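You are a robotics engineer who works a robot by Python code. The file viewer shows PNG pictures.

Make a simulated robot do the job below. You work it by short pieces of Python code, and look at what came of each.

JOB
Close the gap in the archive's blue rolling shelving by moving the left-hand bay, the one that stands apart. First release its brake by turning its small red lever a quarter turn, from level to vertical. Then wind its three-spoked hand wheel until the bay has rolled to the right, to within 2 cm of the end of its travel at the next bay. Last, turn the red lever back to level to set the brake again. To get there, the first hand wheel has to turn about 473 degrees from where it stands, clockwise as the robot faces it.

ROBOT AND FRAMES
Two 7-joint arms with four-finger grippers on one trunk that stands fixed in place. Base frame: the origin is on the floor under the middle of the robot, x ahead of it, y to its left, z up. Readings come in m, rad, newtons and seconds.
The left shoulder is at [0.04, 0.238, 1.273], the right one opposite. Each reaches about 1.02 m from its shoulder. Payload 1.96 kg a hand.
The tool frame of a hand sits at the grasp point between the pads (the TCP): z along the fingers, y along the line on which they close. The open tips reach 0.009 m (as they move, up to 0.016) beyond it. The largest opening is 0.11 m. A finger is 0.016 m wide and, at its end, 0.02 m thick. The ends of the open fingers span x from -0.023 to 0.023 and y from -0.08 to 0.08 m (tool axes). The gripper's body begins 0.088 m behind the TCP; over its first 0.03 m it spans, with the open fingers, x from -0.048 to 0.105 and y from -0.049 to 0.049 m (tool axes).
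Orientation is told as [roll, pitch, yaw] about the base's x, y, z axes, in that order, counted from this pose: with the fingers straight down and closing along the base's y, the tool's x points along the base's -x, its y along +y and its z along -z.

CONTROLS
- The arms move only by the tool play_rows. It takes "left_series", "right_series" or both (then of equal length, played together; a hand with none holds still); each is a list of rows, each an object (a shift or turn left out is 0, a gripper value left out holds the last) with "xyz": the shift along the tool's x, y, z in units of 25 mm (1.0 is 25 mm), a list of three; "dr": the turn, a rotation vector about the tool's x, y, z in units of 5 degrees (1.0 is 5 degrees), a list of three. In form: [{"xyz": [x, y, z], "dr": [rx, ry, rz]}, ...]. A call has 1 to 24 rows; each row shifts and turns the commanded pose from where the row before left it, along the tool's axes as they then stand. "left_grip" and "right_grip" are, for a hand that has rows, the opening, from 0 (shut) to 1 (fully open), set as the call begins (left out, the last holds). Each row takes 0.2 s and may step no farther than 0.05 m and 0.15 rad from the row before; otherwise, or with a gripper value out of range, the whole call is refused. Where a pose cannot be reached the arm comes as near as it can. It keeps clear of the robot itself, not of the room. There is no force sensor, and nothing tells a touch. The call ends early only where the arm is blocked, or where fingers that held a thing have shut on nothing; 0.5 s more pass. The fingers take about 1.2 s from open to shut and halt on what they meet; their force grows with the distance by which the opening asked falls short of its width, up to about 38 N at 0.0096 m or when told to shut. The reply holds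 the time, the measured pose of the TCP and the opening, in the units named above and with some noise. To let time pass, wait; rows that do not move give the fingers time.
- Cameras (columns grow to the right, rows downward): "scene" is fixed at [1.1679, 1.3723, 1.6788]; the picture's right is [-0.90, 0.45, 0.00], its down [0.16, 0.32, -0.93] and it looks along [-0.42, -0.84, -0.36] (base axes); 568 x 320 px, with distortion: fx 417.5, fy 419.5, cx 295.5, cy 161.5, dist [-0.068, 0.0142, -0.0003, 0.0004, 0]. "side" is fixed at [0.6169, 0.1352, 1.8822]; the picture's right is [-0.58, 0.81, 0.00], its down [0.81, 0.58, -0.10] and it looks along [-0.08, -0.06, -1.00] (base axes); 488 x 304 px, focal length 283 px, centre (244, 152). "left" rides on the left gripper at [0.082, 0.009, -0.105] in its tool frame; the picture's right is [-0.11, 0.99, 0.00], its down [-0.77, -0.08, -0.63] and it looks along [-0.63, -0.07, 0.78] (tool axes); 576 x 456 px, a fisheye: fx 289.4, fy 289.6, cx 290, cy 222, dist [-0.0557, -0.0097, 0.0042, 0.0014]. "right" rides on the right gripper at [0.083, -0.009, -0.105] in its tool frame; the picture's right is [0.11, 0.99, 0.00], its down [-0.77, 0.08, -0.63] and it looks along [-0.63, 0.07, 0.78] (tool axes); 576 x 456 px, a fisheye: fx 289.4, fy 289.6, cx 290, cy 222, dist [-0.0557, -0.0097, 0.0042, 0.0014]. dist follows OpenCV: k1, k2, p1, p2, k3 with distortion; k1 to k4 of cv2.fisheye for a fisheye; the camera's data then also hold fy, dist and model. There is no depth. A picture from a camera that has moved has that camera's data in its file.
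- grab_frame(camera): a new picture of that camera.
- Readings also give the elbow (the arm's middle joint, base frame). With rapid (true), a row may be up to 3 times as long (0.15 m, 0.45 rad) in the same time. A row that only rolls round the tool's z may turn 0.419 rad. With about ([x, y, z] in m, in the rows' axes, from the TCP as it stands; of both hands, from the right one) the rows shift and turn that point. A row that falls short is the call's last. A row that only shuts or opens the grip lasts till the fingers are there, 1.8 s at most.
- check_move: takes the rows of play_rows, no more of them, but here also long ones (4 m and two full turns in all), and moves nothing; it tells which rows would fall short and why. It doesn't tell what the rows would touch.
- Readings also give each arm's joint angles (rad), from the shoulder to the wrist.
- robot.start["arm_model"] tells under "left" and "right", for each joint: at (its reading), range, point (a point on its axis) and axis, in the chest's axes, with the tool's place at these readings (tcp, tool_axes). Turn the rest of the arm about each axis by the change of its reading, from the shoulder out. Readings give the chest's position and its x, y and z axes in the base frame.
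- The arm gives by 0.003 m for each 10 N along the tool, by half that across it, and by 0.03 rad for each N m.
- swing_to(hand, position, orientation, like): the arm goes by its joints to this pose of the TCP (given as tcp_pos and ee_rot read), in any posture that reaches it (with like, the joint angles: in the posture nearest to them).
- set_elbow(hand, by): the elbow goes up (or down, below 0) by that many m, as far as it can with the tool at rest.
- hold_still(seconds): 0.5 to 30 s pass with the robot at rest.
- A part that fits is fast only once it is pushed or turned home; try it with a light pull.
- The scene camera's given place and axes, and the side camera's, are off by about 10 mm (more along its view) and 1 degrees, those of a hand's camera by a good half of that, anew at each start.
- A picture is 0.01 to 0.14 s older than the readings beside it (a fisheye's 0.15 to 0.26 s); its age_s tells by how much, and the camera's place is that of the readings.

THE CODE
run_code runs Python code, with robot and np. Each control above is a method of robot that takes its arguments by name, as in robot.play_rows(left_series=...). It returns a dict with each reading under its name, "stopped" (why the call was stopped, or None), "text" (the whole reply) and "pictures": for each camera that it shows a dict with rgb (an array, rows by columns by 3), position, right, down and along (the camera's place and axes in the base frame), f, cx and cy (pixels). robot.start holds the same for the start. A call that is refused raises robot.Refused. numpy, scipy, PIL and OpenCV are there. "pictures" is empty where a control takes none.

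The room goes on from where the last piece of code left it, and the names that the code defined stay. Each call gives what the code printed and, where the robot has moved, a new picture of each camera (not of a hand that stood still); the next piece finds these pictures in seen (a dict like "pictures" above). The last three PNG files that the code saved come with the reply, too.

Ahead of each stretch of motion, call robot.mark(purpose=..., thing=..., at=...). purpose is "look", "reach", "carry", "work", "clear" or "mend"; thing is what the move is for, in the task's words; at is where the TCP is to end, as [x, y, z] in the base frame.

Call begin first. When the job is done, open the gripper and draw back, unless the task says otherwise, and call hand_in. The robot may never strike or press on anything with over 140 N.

Request:
begin()

```text
The code runs in /workdir/runs/start0.
time_s: 0.0
left_tcp_pos: [0.3379, 0.1409, 1.3823]
left_ee_rot: [-0.002, 0.0, 0.067]
left_grip_width: 0.1099
left_joint angles: [2.159, 0.606, -1.234, 2.089, -1.653, 2.339, -2.258]
left_elbow: [0.3503, 0.4638, 1.4936]
right_tcp_pos: [0.4291, -0.123, 1.3427]
right_ee_rot: [0.0, 0.0, 0.063]
right_grip_width: 0.11
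right_joint angles: [2.155, 0.579, -1.48, 1.948, -1.717, 2.178, -2.519]
right_elbow: [0.3587, -0.4512, 1.4893]
chest position: [0.0007, 0.0005, 1.2734]
chest axes: [[1.0, 0.0, 0.0], [0.0, 1.0, 0.0], [0.0, 0.0, 1.0]]
at 0 s; pictures: scene, right, left, side
```

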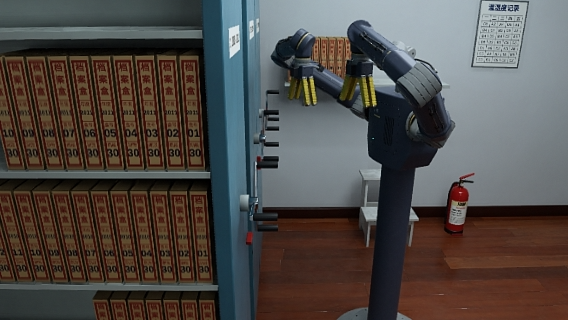

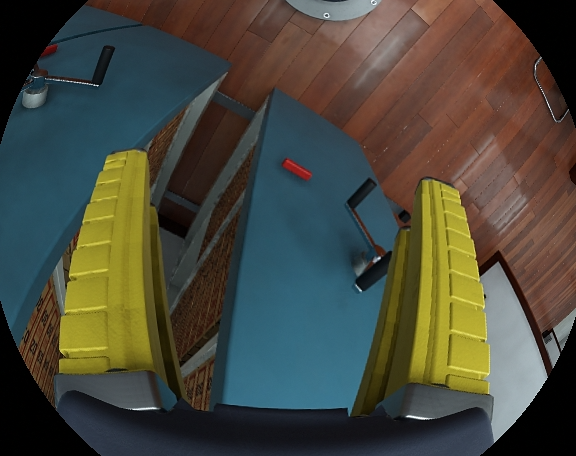

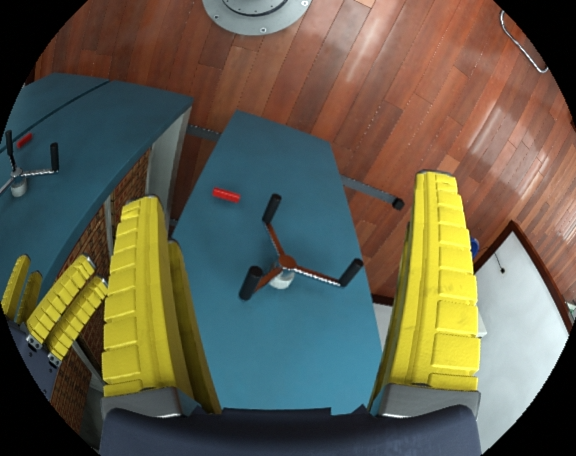

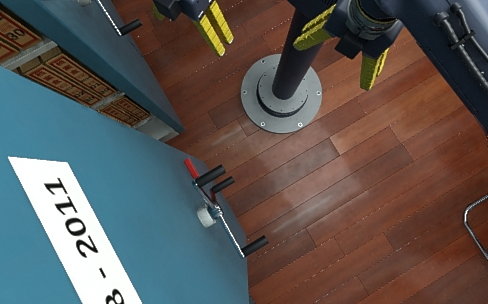

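```python
import cv2, json
from PIL import Image
S=robot.start
print(S.keys())
for k,v in S.items():
    if k not in('pictures',): print(k, v)
for c,p in S['pictures'].items():
    print(c,{k:(v if k!='rgb' else v.shape) for k,v in p.items()})
def save(p,name,s=3,box=None):
    im=p['rgb'] if isinstance(p,dict) else p
    im=np.asarray(im).astype(np.uint8)
    if box: im=im[box[1]:box[3],box[0]:box[2]]
    Image.fromarray(cv2.resize(im,None,fx=s,fy=s,interpolation=cv2.INTER_CUBIC)).save(name)
save(S['pictures']['scene'],'a.png',3)
save(S['pictures']['side'],'b.png',3)
save(S['pictures']['left'],'c.png',3)
```

```text
dict_keys(['stopped', 'text', 'time_s', 'left_tcp_pos', 'left_ee_rot', 'left_grip_width', 'left_joint angles', 'left_elbow', 'right_tcp_pos', 'right_ee_rot', 'right_grip_width', 'right_joint angles', 'right_elbow', 'chest position', 'chest axes', 'pictures', 'arm_model'])
stopped None
text time_s: 0.0
left_tcp_pos: [0.3379, 0.1409, 1.3823]
left_ee_rot: [-0.002, 0.0, 0.067]
left_grip_width: 0.1099
left_joint angles: [2.159, 0.606, -1.234, 2.089, -1.653, 2.339, -2.258]
left_elbow: [0.3503, 0.4638, 1.4936]
right_tcp_pos: [0.4291, -0.123, 1.3427]
right_ee_rot: [0.0, 0.0, 0.063]
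right_grip_width: 0.11
right_joint angles: [2.155, 0.579, -1.48, 1.948, -1.717, 2.178, -2.519]
right_elbow: [0.3587, -0.4512, 1.4893]
chest position: [0.0007, 0.0005, 1.2734]
chest axes: [[1.0, 0.0, 0.0], [0.0, 1.0, 0.0], [0.0, 0.0, 1.0]]
time_s 0.0
left_tcp_pos [0.3379, 0.1409, 1.3823]
left_ee_rot [-0.002, 0.0, 0.067]
left_grip_width 0.1099
left_joint angles [2.159, 0.606, -1.234, 2.089, -1.653, 2.339, -2.258]
left_elbow [0.3503, 0.4638, 1.4936]
right_tcp_pos [0.4291, -0.123, 1.3427]
right_ee_rot [0.0, 0.0, 0.063]
right_grip_width 0.11
right_joint angles [2.155, 0.579, -1.48, 1.948, -1.717, 2.178, -2.519]
right_elbow [0.3587, -0.4512, 1.4893]
chest position [0.0007, 0.0005, 1.2734]
chest axes [[1.0, 0.0, 0.0], [0.0, 1.0, 0.0], [0.0, 0.0, 1.0]]
arm_model {'left': {'at': [2.15915, 0.60615, -1.23395, 2.08864, -1.65265, 2.33892, -2.25828], 'range': [[-1.15192, 2.96706], [-0.40143, 2.56563], [-2.56563, 2.56563], [0.03491, 2.51327], [-2.86234, 2.86234], [-2.86234, 2.86234], [-3.00197, 3.00197]], 'point': [[0.04, 0.1611, 0.0], [0.04, 0.2383, 0.0], [0.1308, 0.3139, 0.0606], [0.3513, 0.4648, 0.2208], [0.3633, 0.3634, 0.2732], [0.3378, 0.1401, 0.3368], [0.3377, 0.14, 0.2818]], 'axis': [[0.0, -1.0, 0.0], [-0.555, 0.0, 0.8319], [-0.6837, -0.5697, -0.4561], [0.6804, -0.2716, -0.6807], [0.1091, 0.956, -0.2723], [0.6318, 0.5932, 0.4989], [0.0006, 0.0015, 1.0]], 'slides': [False, False, False, False, False, False, False], 'tcp': [0.3376, 0.1397, 0.109], 'tool_axes': [[-0.9978, -0.0659, 0.0007], [-0.0659, 0.9978, -0.0015], [-0.0006, -0.0015, -1.0]]}, 'right': {'at': [2.15618, 0.57893, -1.48004, 1.94761, -1.71723, 2.17887, -2.51834], 'range': [[-1.15192, 2.96706], [-0.40143, 2.56563], [-2.56563, 2.56563], [0.03491, 2.51327], [-2.86234, 2.86234], [-2.86234, 2.86234], [-3.00197, 3.00197]],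 'point': [[0.04, -0.1611, 0.0], [0.04, -0.2383, 0.0], [0.1326, -0.3109, 0.0614], [0.3621, -0.4528, 0.2171], [0.4015, -0.3522, 0.2557], [0.4293, -0.1241, 0.2978], [0.4293, -0.124, 0.2428]], 'axis': [[0.0, -1.0, 0.0], [0.5526, 0.0, -0.8335], [0.6977, -0.5471, 0.4626], [-0.5916, -0.0759, 0.8026], [0.1189, 0.9765, 0.18], [-0.5488, 0.671, -0.4986], [-0.0006, 0.0019, -1.0]], 'slides': [False, False, False, False, False, False, False], 'tcp': [0.4292, -0.1237, 0.0699], 'tool_axes': [[-0.998, -0.0626, 0.0004], [-0.0626, 0.998, 0.0019], [-0.0006, 0.0019, -1.0]]}}
scene {'position': array([1.1679, 1.3723, 1.6788]), 'right': array([-0.8951,  0.4459,  0.    ]), 'down': array([ 0.1589,  0.3189, -0.9344]), 'along': array([-0.4166, -0.8363, -0.3563]), 'f': 417.5, 'cx': 295.5, 'cy': 161.5, 'fy': 419.5, 'dist': array([-0.068 ,  0.0142, -0.0003,  0.0004,  0.    ]), 'model': 'radial', 'age_s': 0.074, 'rgb': (320, 568, 3)}
right {'position': array([ 0.3471, -0.1404,  1.4474]), 'right': array([-0.1687,  0.9857,  0.0014]), 'down': array([0.766 , 0.1302, 0.6295]), 'along': array([ 0.6204,  0.1072, -0.777 ]), 'f': 289.4, 'cx': 290.0, 'cy': 222.0, 'fy': 289.6, 'dist': array([-0.0557, -0.0097,  0.0042,  0.0014]), 'model': 'fisheye', 'age_s': 0.174, 'rgb': (456, 576, 3)}
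left {'position': array([0.2559, 0.1443, 1.4858]), 'right': array([ 0.0388,  0.9993, -0.0026]), 'down': array([ 0.776 , -0.0284,  0.6301]), 'along': array([ 0.6295, -0.0264, -0.7765]), 'f': 289.4, 'cx': 290.0, 'cy': 222.0, 'fy': 289.6, 'dist': array([-0.0557, -0.0097,  0.0042,  0.0014]), 'model': 'fisheye', 'age_s': 0.242, 'rgb': (456, 576, 3)}
side {'position': array([0.6169, 0.1352, 1.8822]), 'right': array([-0.5837,  0.812 ,  0.    ]), 'down': array([ 0.8081,  0.5809, -0.0975]), 'along': array([-0.0792, -0.0569, -0.9952]), 'f': 283.3, 'cx': 244.0, 'cy': 152.0, 'age_s': 0.077, 'rgb': (304, 488, 3)}
at 0 s; pictures: a.png, b.png, c.png
```

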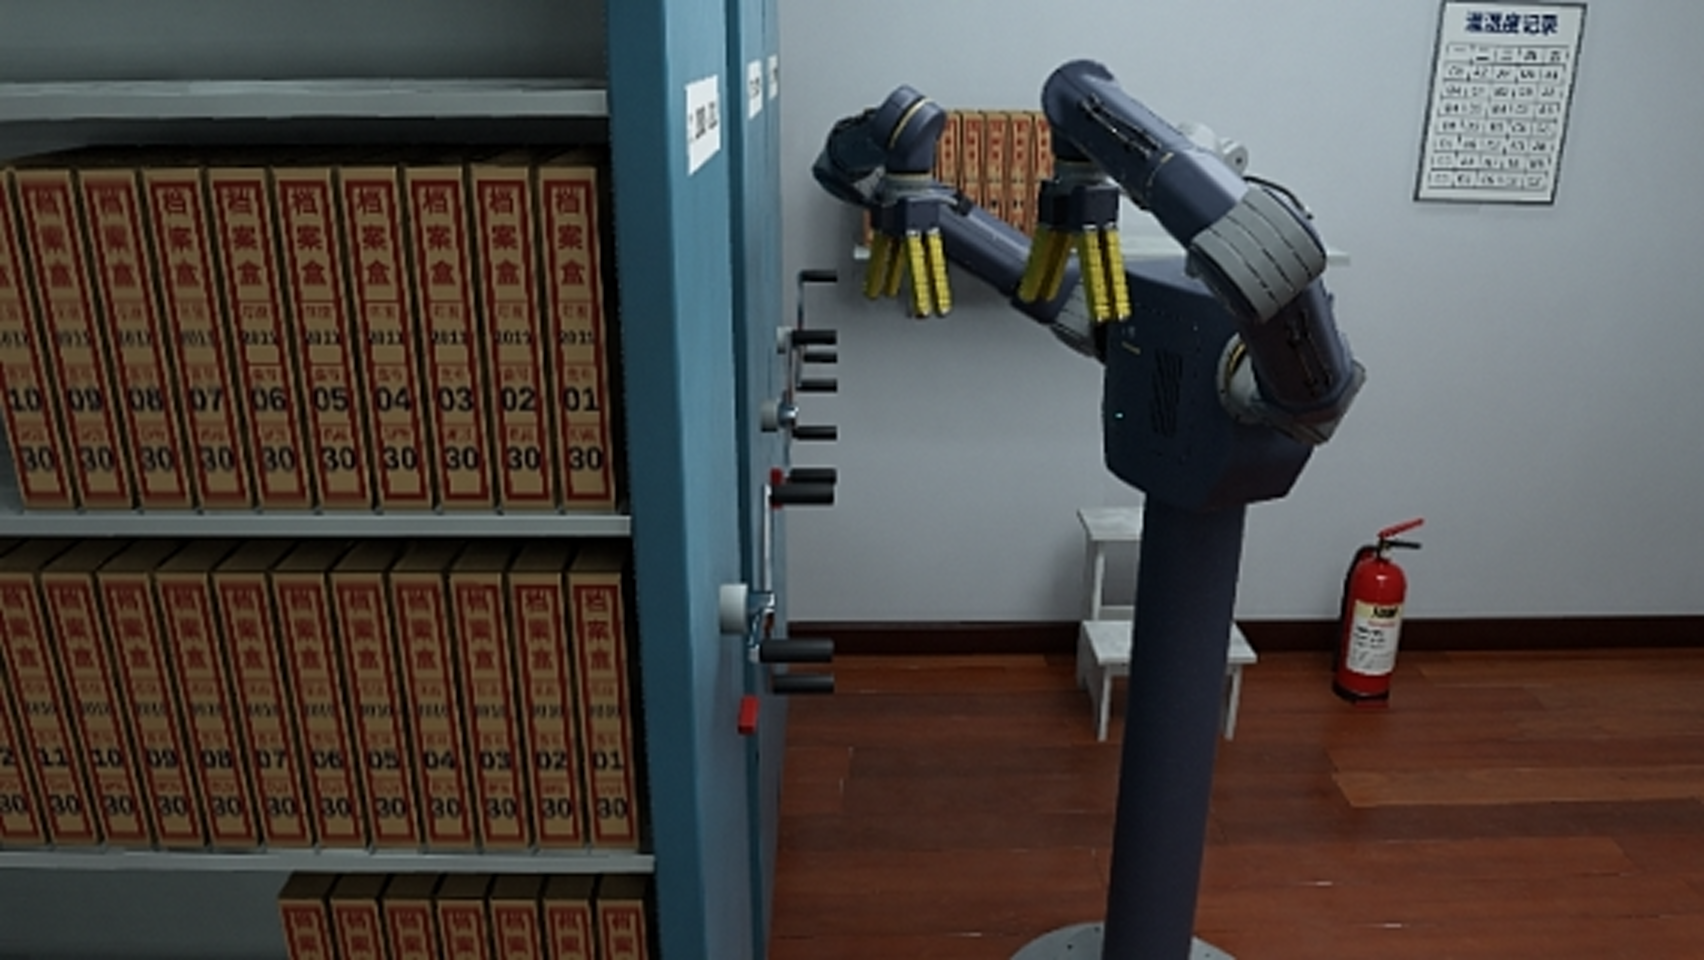

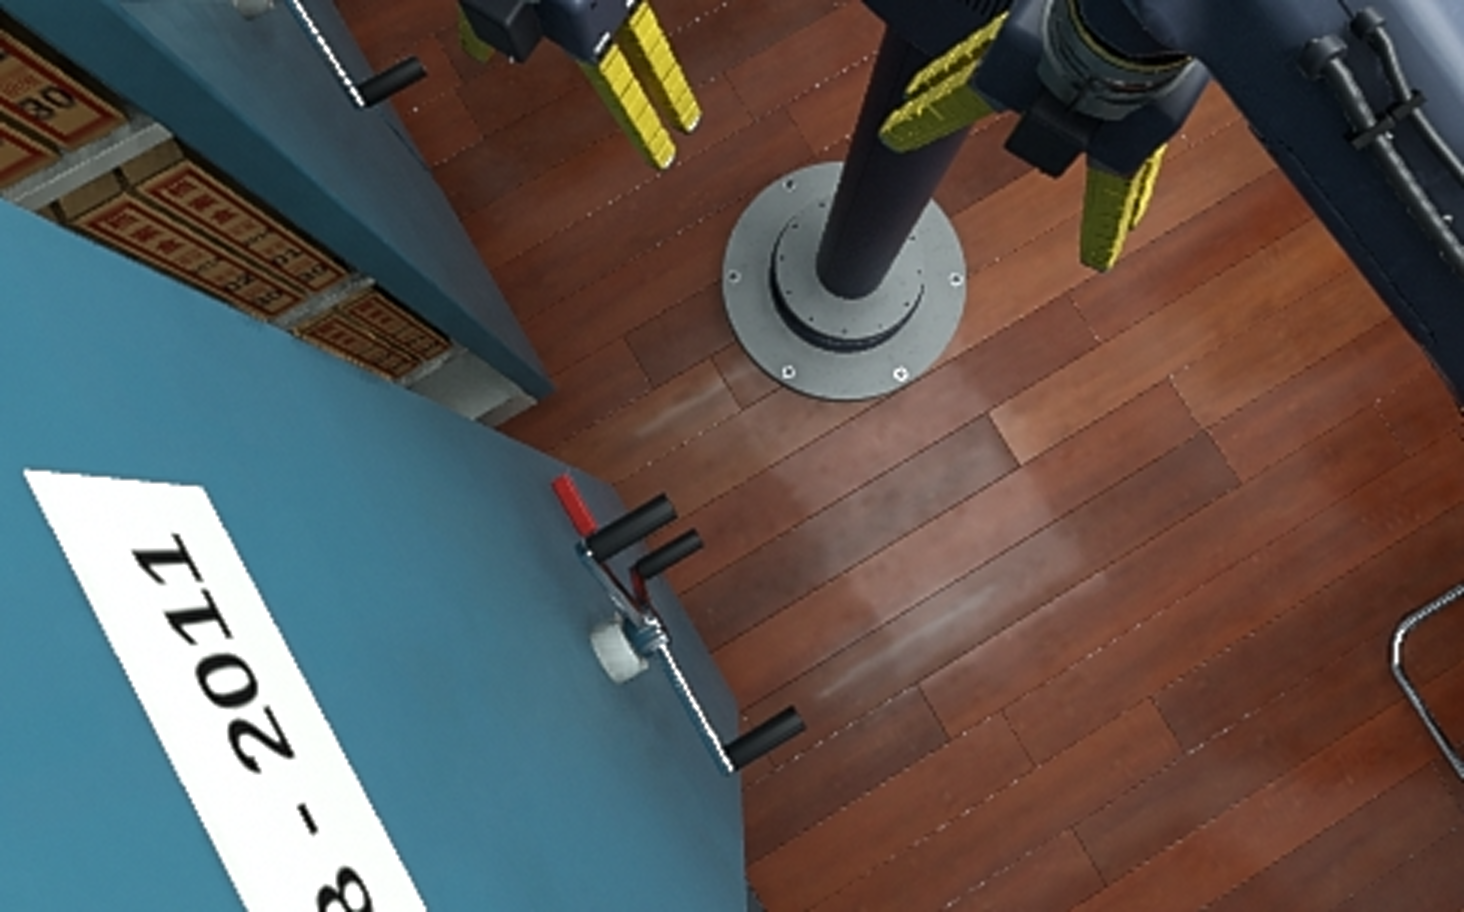

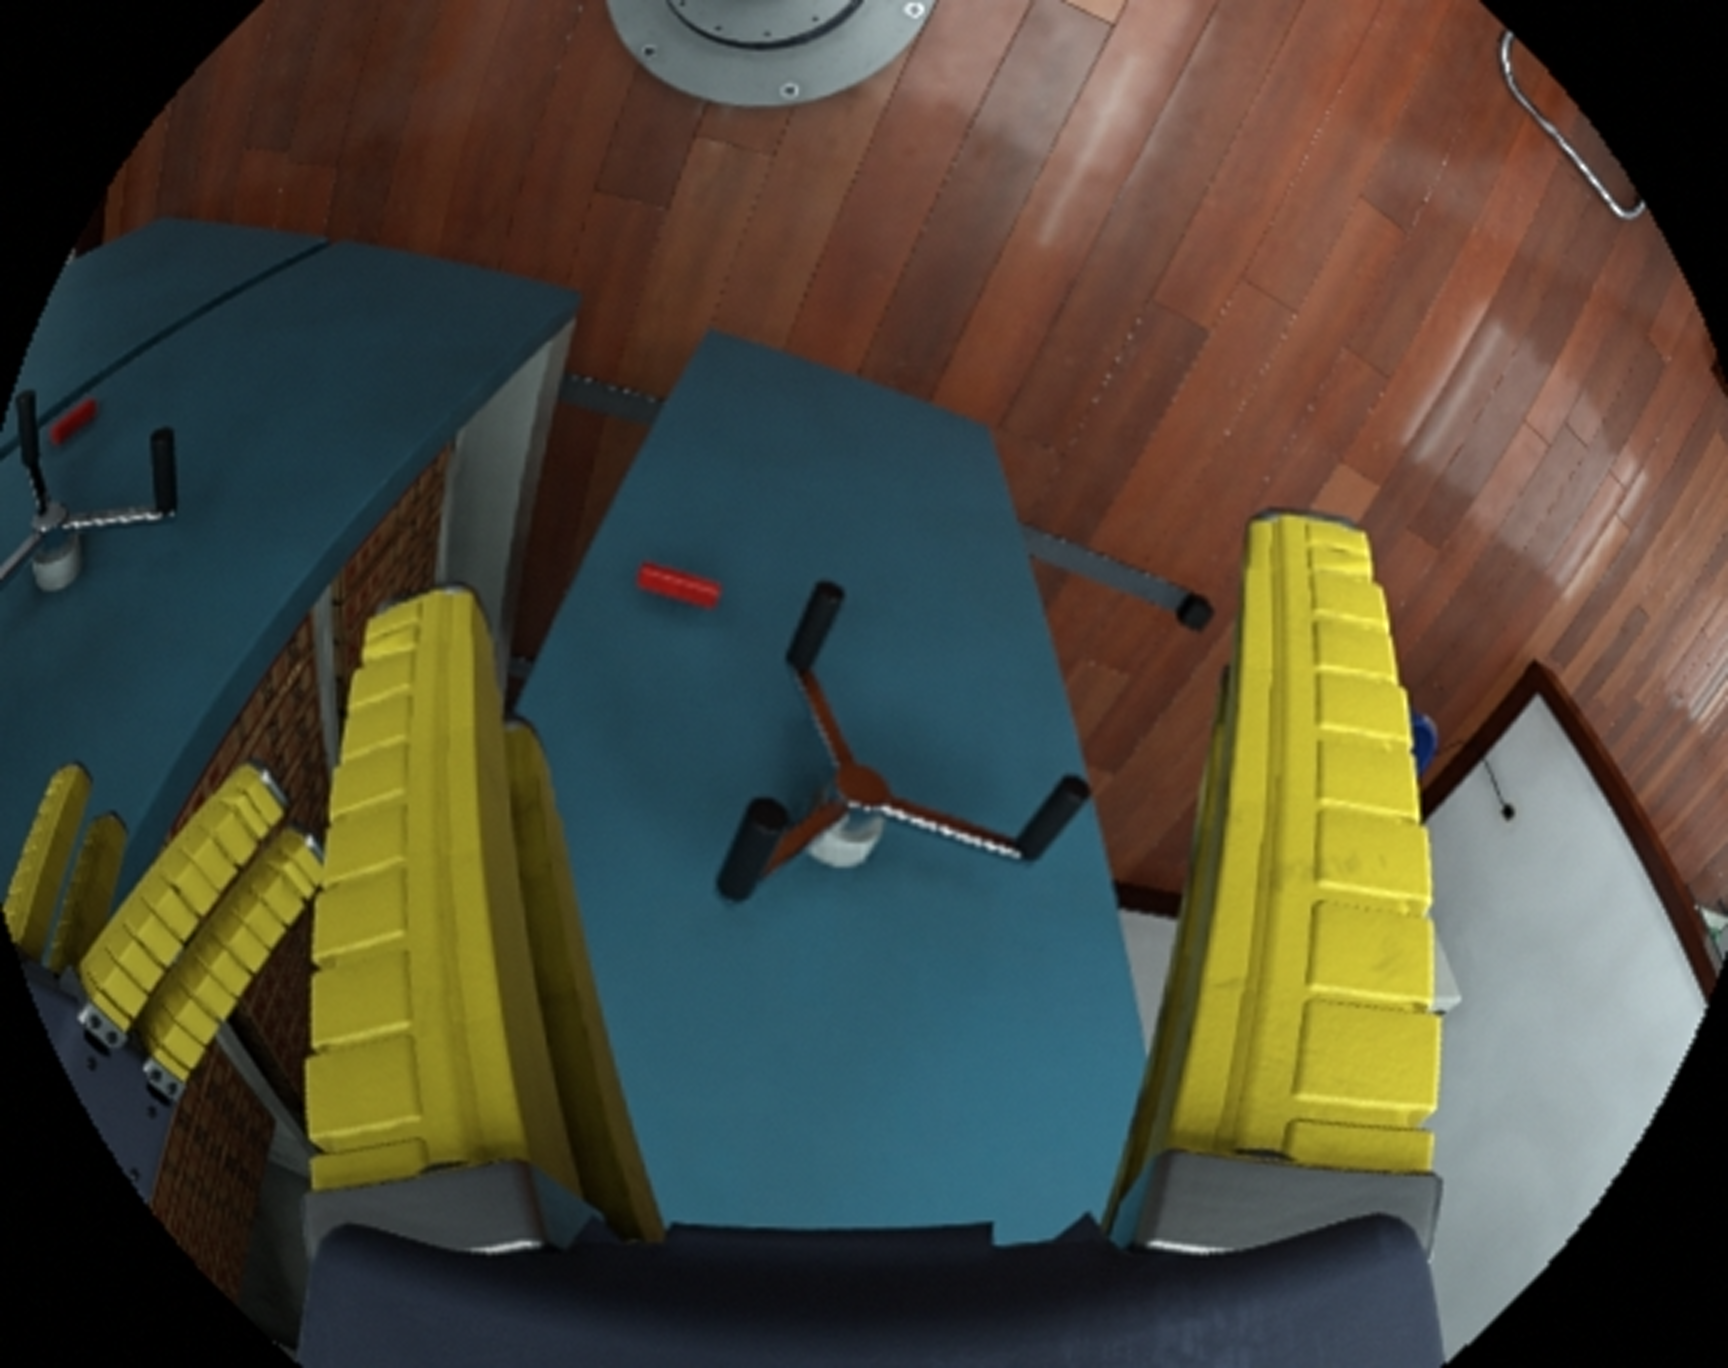

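```python
from PIL import ImageDraw
def zoom(p,name,box,s=8,step=10,gain=1.0):
    im=np.clip(np.asarray(p['rgb']).astype(float)*gain,0,255).astype(np.uint8)[box[1]:box[3],box[0]:box[2]]
    I=Image.fromarray(cv2.resize(im,None,fx=s,fy=s,interpolation=cv2.INTER_CUBIC))
    d=ImageDraw.Draw(I)
    for u in range((box[0]//step+1)*step,box[2],step):
        x=(u-box[0]+0.5)*s; d.line([(x,0),(x,8)],fill=(255,255,0)); d.text((x+2,8),str(u),fill=(255,255,0))
    for v in range((box[1]//step+1)*step,box[3],step):
        y=(v-box[1]+0.5)*s; d.line([(0,y),(8,y)],fill=(255,255,0)); d.text((10,y-5),str(v),fill=(255,255,0))
    for u in range((box[0]//step+1)*step,box[2],step):
        for v in range((box[1]//step+1)*step,box[3],step):
            x=(u-box[0]+0.5)*s;y=(v-box[1]+0.5)*s; d.ellipse([x-1,y-1,x+1,y+1],fill=(255,255,0))
    I.save(name)
P0=S['pictures']
zoom(P0['left'],'a.png',(200,175,375,310),8,gain=1.5)
zoom(P0['side'],'b.png',(170,145,285,270),10,gain=1.5)
zoom(P0['scene'],'c.png',(225,145,295,255),12,gain=1.5)
```

```text
at 0 s; pictures: a.png, b.png, c.png
```

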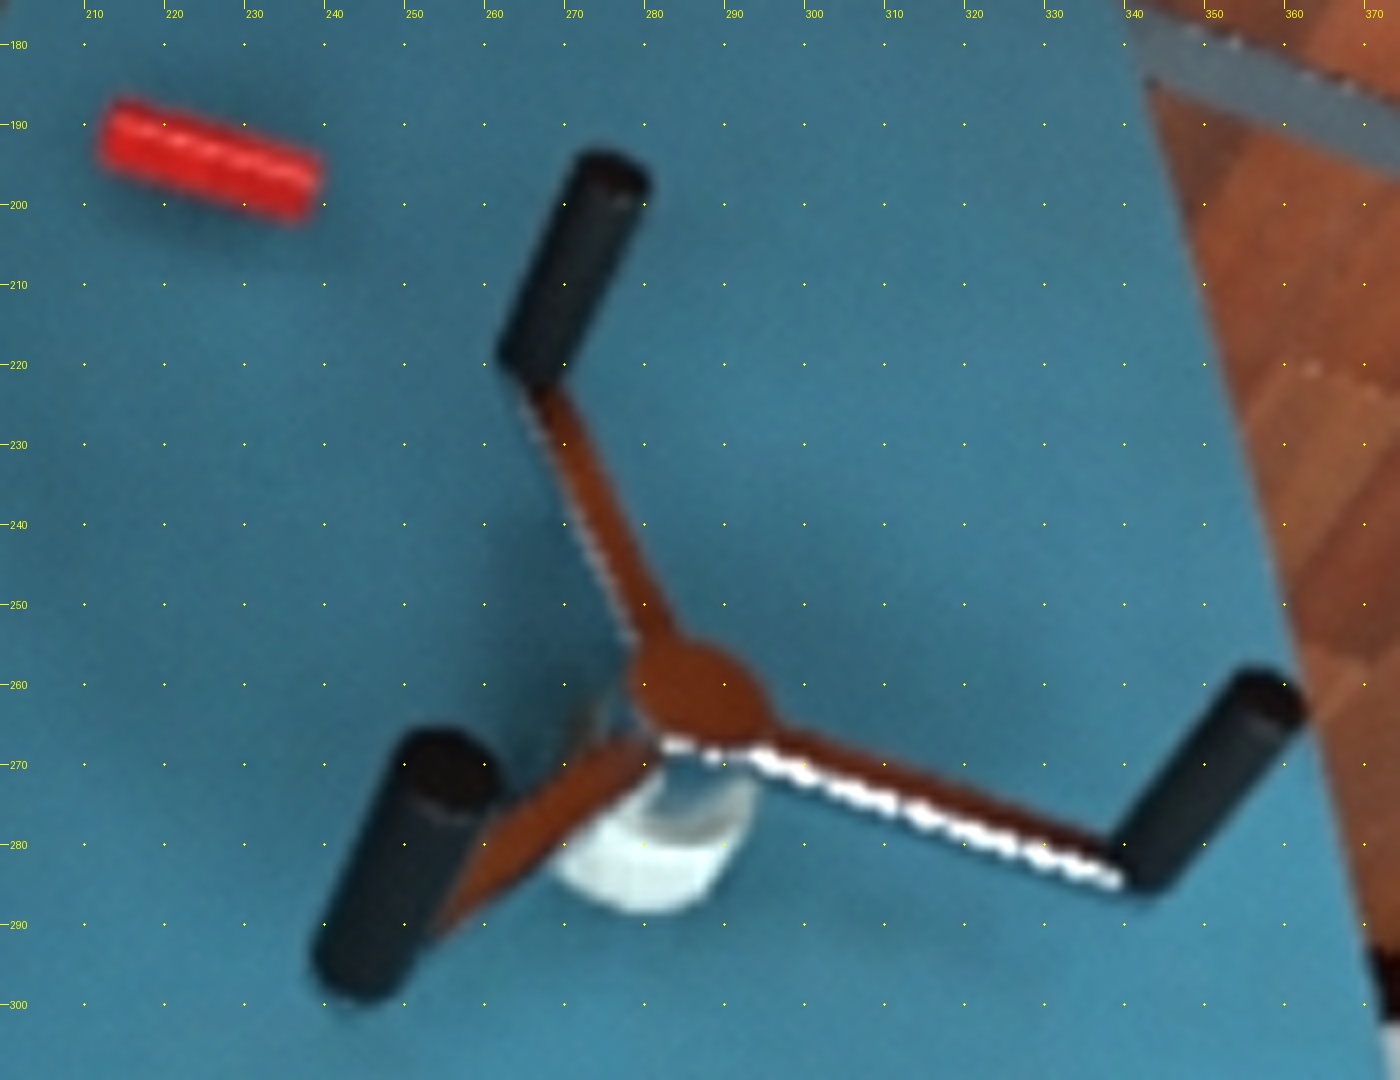

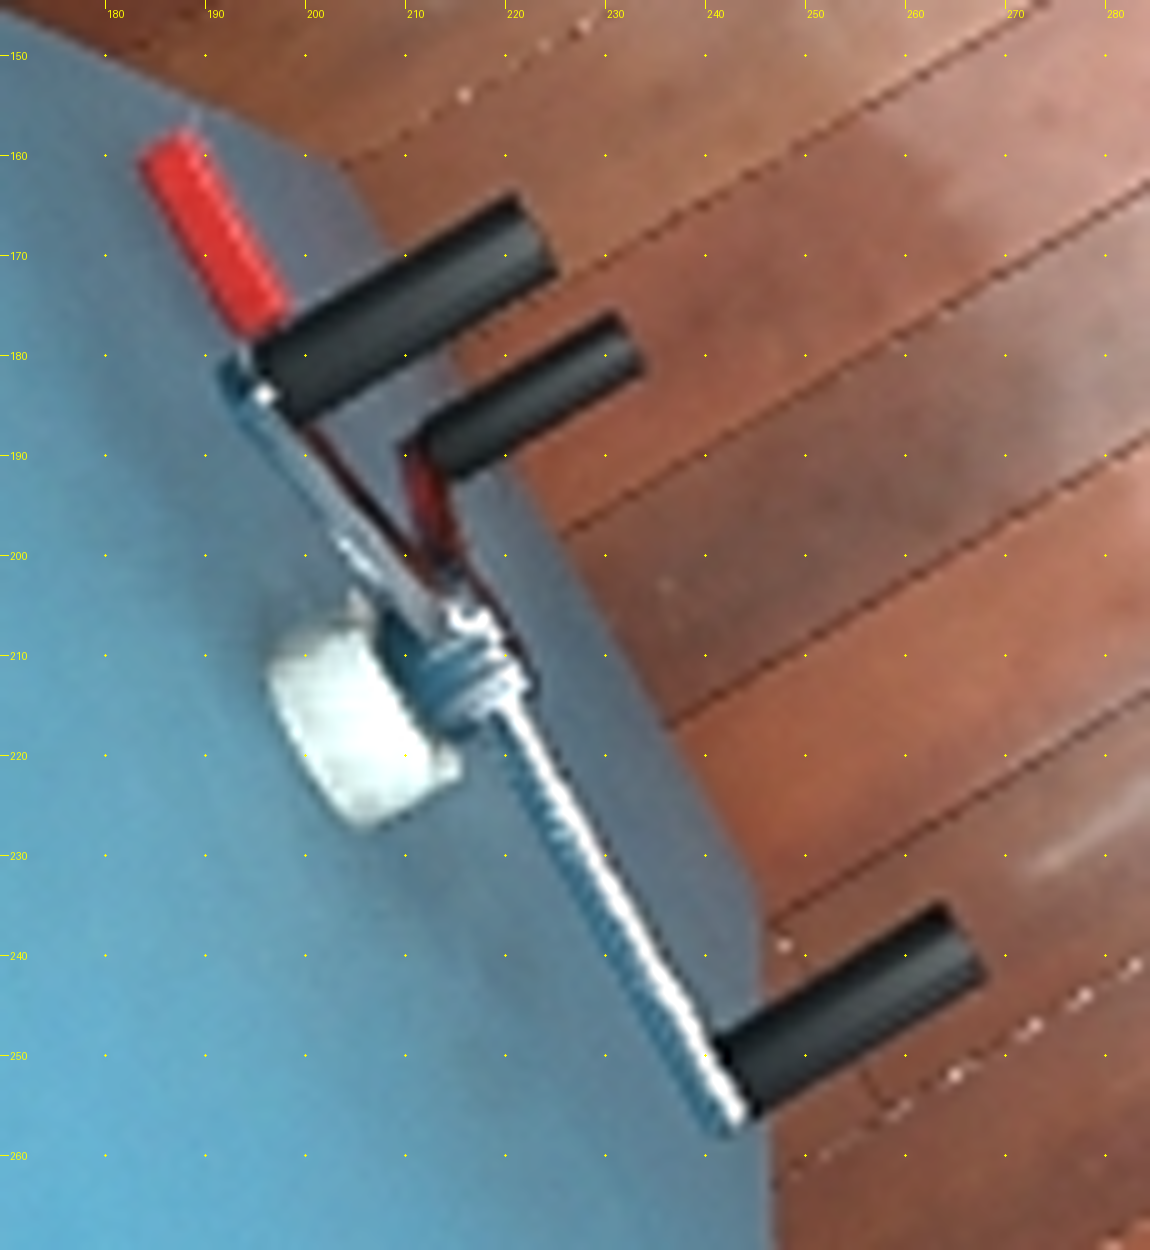

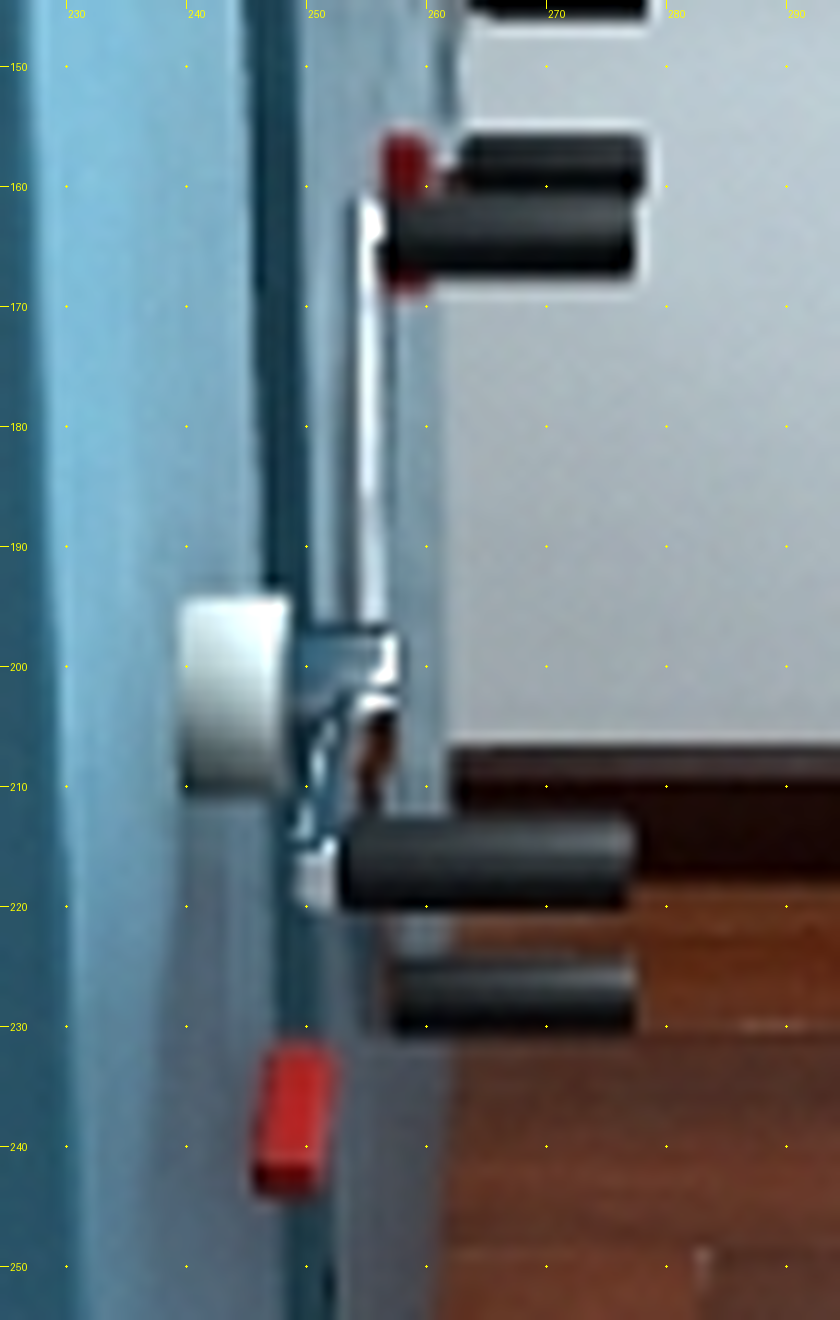

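```python
np.set_printoptions(precision=4,suppress=True)
def KD(p):
    K=np.array([[p['f'],0,p['cx']],[0,p.get('fy',p['f']),p['cy']],[0,0,1.]])
    return K,np.array(p.get('dist',np.zeros(5)),float),p.get('model','none')
def camR(p):
    R=np.stack([p['right'],p['down'],p['along']],1).astype(float)
    u,s,vt=np.linalg.svd(R); return u@vt
def ray_c(p,uv):
    K,D,m=KD(p); pt=np.array([[uv]],float)
    if m=='fisheye': q=cv2.fisheye.undistortPoints(pt,K,D.reshape(4,1))[0,0]
    else: q=cv2.undistortPoints(pt,K,D)[0,0]
    d=np.array([q[0],q[1],1.]); return d/np.linalg.norm(d)
def ray(p,uv): return np.array(p['position'],float),camR(p)@ray_c(p,uv)
def proj_c(p,X):
    K,D,m=KD(p); X=np.atleast_2d(X)
    if m=='fisheye':
        r=np.hypot(X[:,0],X[:,1]); th=np.arctan2(r,X[:,2]); td=th*(1+D[0]*th**2+D[1]*th**4+D[2]*th**6+D[3]*th**8)
        x=X[:,0]/np.maximum(r,1e-12)*td;y=X[:,1]/np.maximum(r,1e-12)*td
    else:
        a=X[:,0]/X[:,2];b=X[:,1]/X[:,2];r2=a*a+b*b;k=1+D[0]*r2+D[1]*r2**2+D[4]*r2**3
        x=a*k+2*D[2]*a*b+D[3]*(r2+2*a*a);y=b*k+D[2]*(r2+2*b*b)+2*D[3]*a*b
    return np.stack([K[0,0]*x+K[0,2],K[1,1]*y+K[1,2]],1)
def proj(p,X):
    return proj_c(p,(np.atleast_2d(X)-p['position'])@camR(p))
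def tri(obs):
    A=np.zeros((3,3));b=np.zeros(3)
    for p,uv in obs:
        o,d=ray(p,uv);M=np.eye(3)-np.outer(d,d);A+=M;b+=M@o
    X=np.linalg.solve(A,b)
    return X,[np.round(proj(p,X)[0]-uv,1) for p,uv in obs]
L,Sd,Sc,Rr=P0['left'],P0['side'],P0['scene'],P0['right']
feat={'tipTop':[(L,(255.7,270.7)),(Sd,(223.2,167.8)),(Sc,(277.3,164.2))],
'tipBot':[(L,(276.2,196.3)),(Sd,(232.7,178.7)),(Sc,(277.5,227.4))],
'tipLeft':[(L,(358,261.8)),(Sd,(266.2,238.3)),(Sc,(277.2,216.3))],
'hub':[(L,(287.2,260.7)),(Sd,(219.5,207.8)),(Sc,(257.5,202.4))],
'lever':[(L,(225.7,194.5)),(Sd,(191.2,168.5)),(Sc,(249,237.8))]}
for k,o in feat.items(): print(k,*tri(o))
def floor(p,uv,z=0):
    o,d=ray(p,uv);return o+d*(z-o[2])/d[2]
for uv in [(236.7,109.7),(330,142.5),(193,98),(108,80.5),(54,72)]: print(floor(L,uv,0.03))
zoom(Rr,'a.png',(0,20,130,130),10,gain=1.5)
save(Rr,'b.png',3)
```

```text
tipTop [0.6173 0.0777 1.1469] [array([ 4.3, -8.7]), array([ 2.7, -0.9]), array([-5.3, -3.6])]
tipBot [0.6322 0.1039 0.9013] [array([ 3.7, -5.6]), array([ 1.3, -0.7]), array([-5. , -2.4])]
tipLeft [0.7101 0.2846 1.0531] [array([ 4.2, -5.3]), array([ 1.2, -1.2]), array([-5.4, -2.6])]
hub [0.7174 0.1271 1.0353] [array([ 3.7, -5.1]), array([ 2.4, -1.8]), array([-5.4, -2.8])]
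lever [ 0.6937 -0.0522  0.7901] [array([ 3.1, -4.6]), array([ 1.7, -1. ]), array([-4.9, -2.6])]
[ 0.6717 -0.1542  0.03  ]
[0.8857 0.3347 0.03  ]
[ 0.5748 -0.3848  0.03  ]
[ 0.3467 -0.915   0.03  ]
[ 0.125  -1.3909  0.03  ]
at 0 s; pictures: a.png, b.png
```

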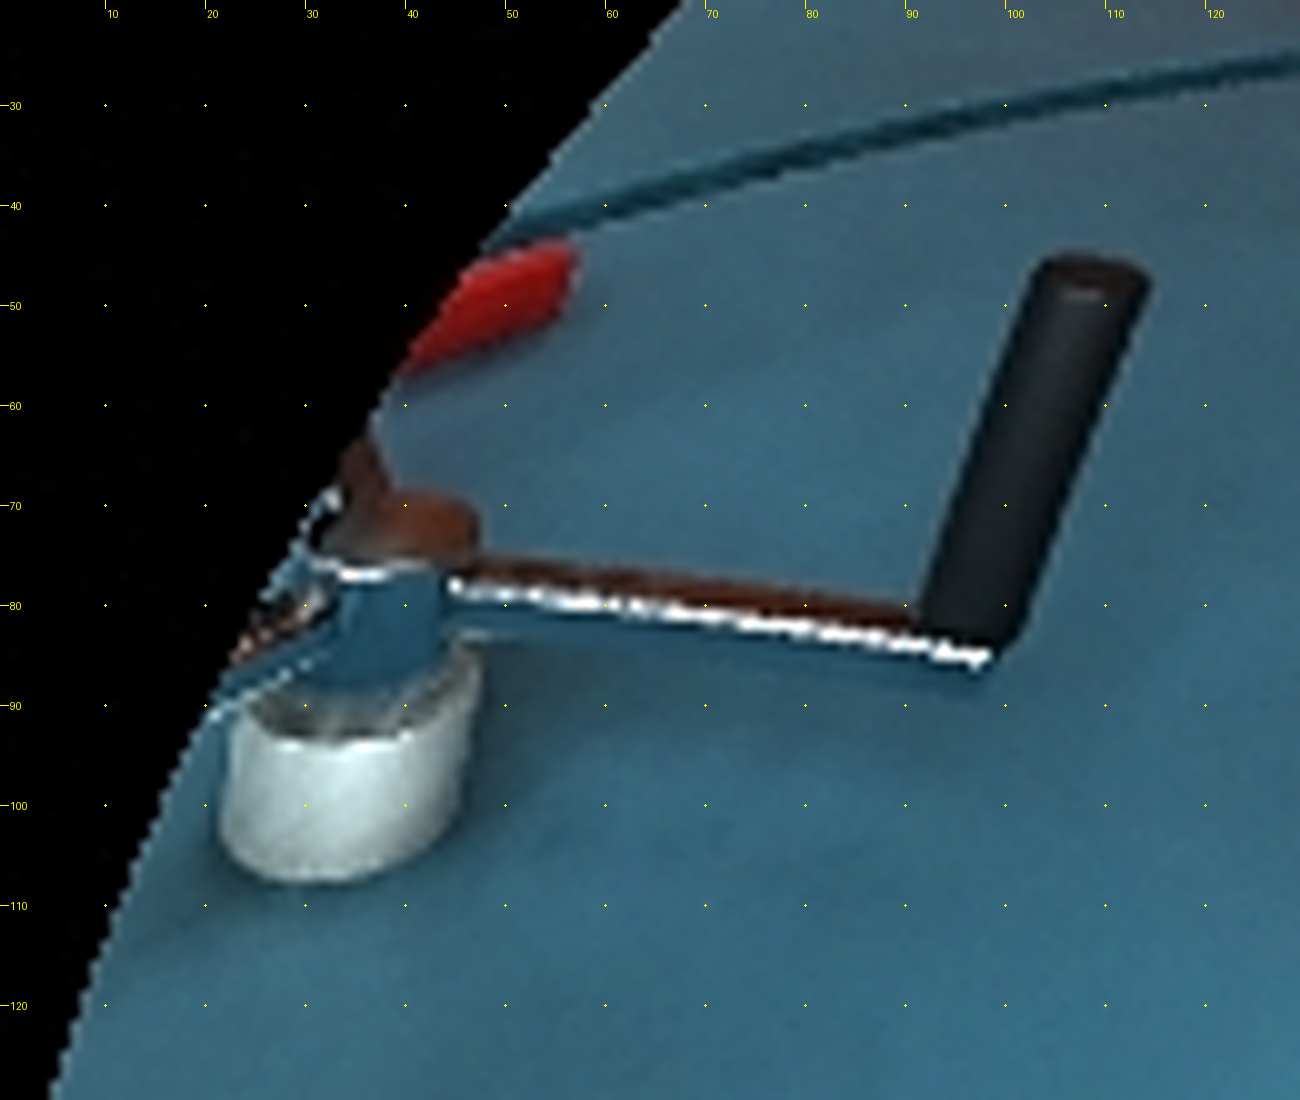

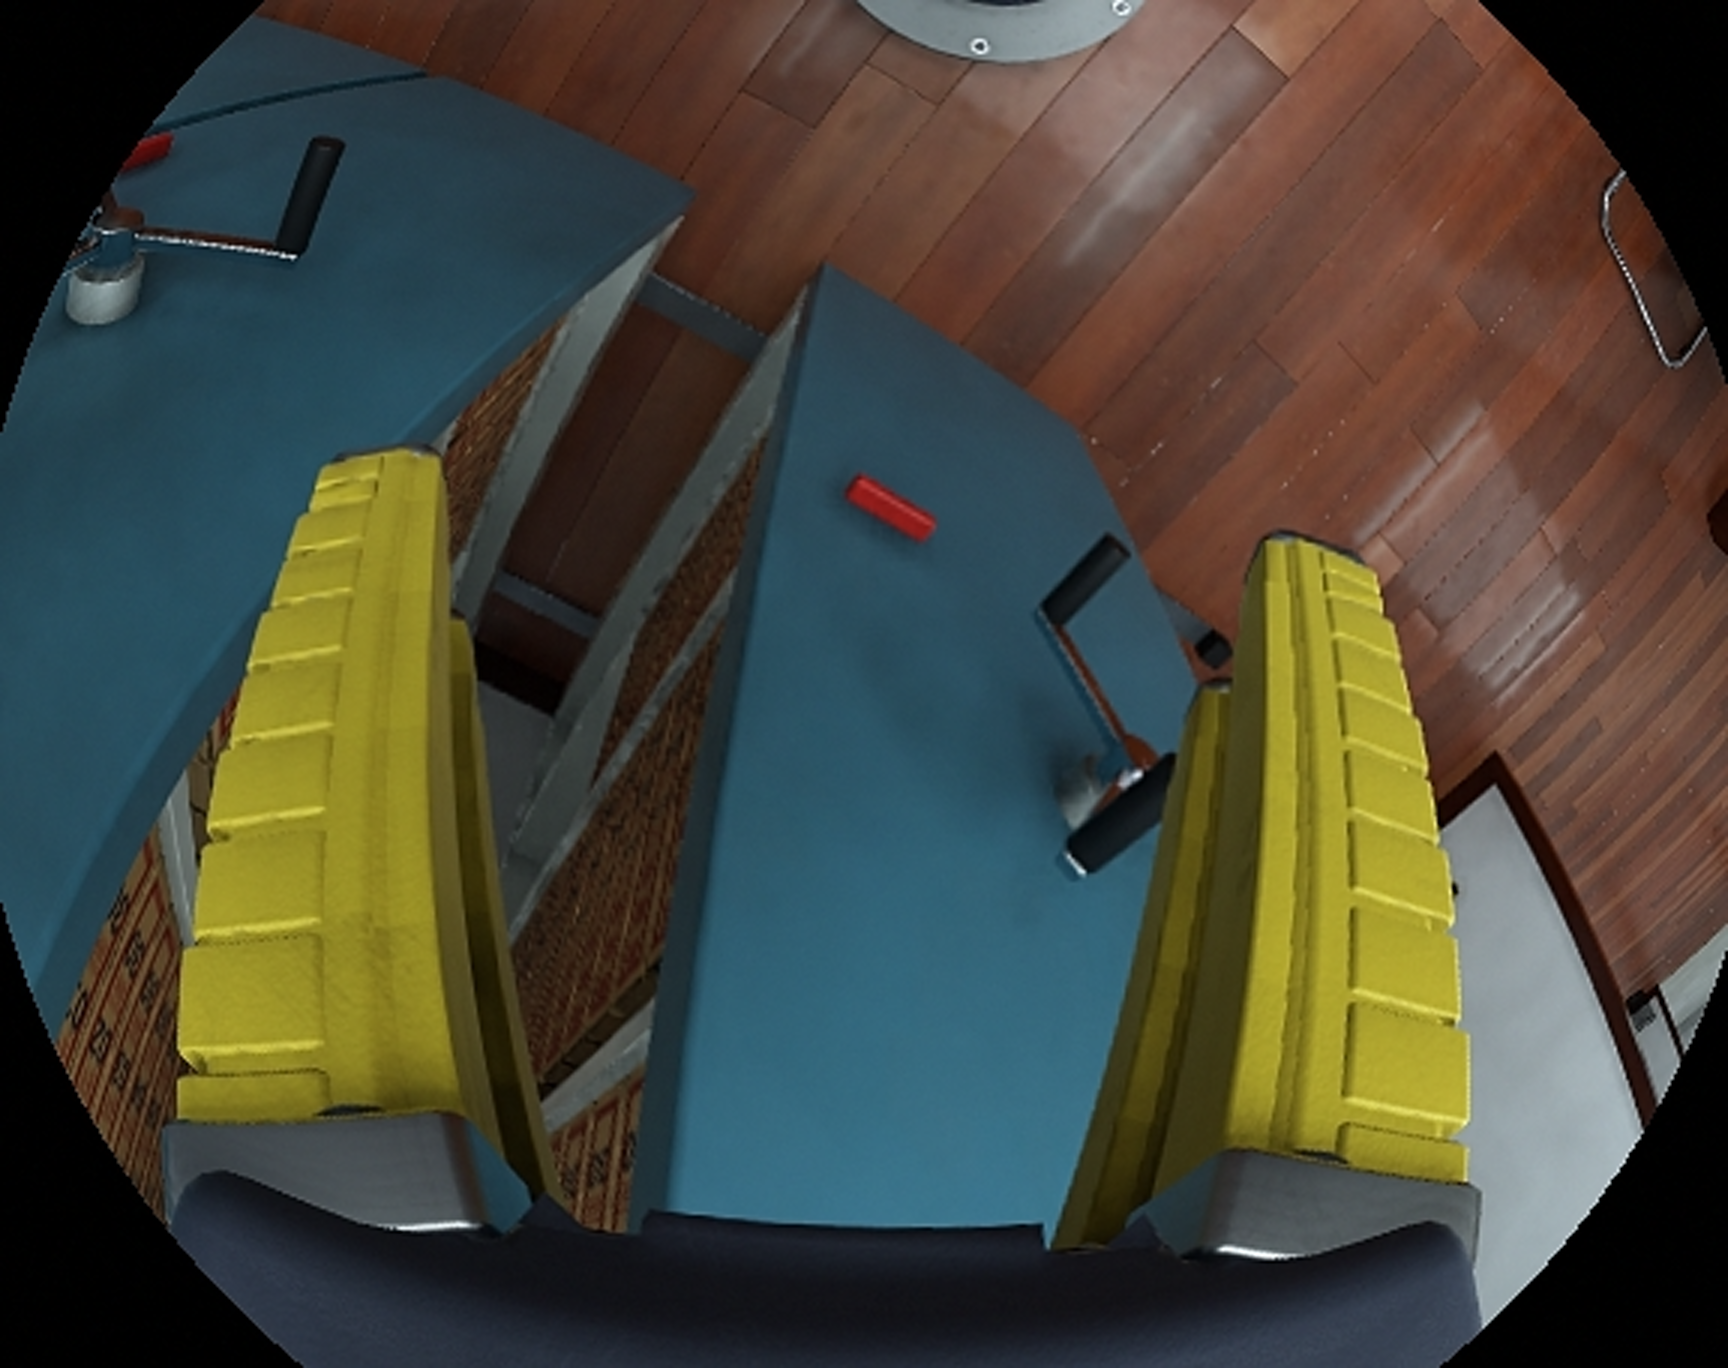

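```python
zoom(Rr,'a.png',(265,145,400,305),8,gain=1.5)
zoom(Sd,'b.png',(165,40,330,170),8,gain=1.3)
zoom(L,'c.png',(180,0,345,150),8,gain=1.5)
```

```text
at 0 s; pictures: a.png, b.png, c.png
```

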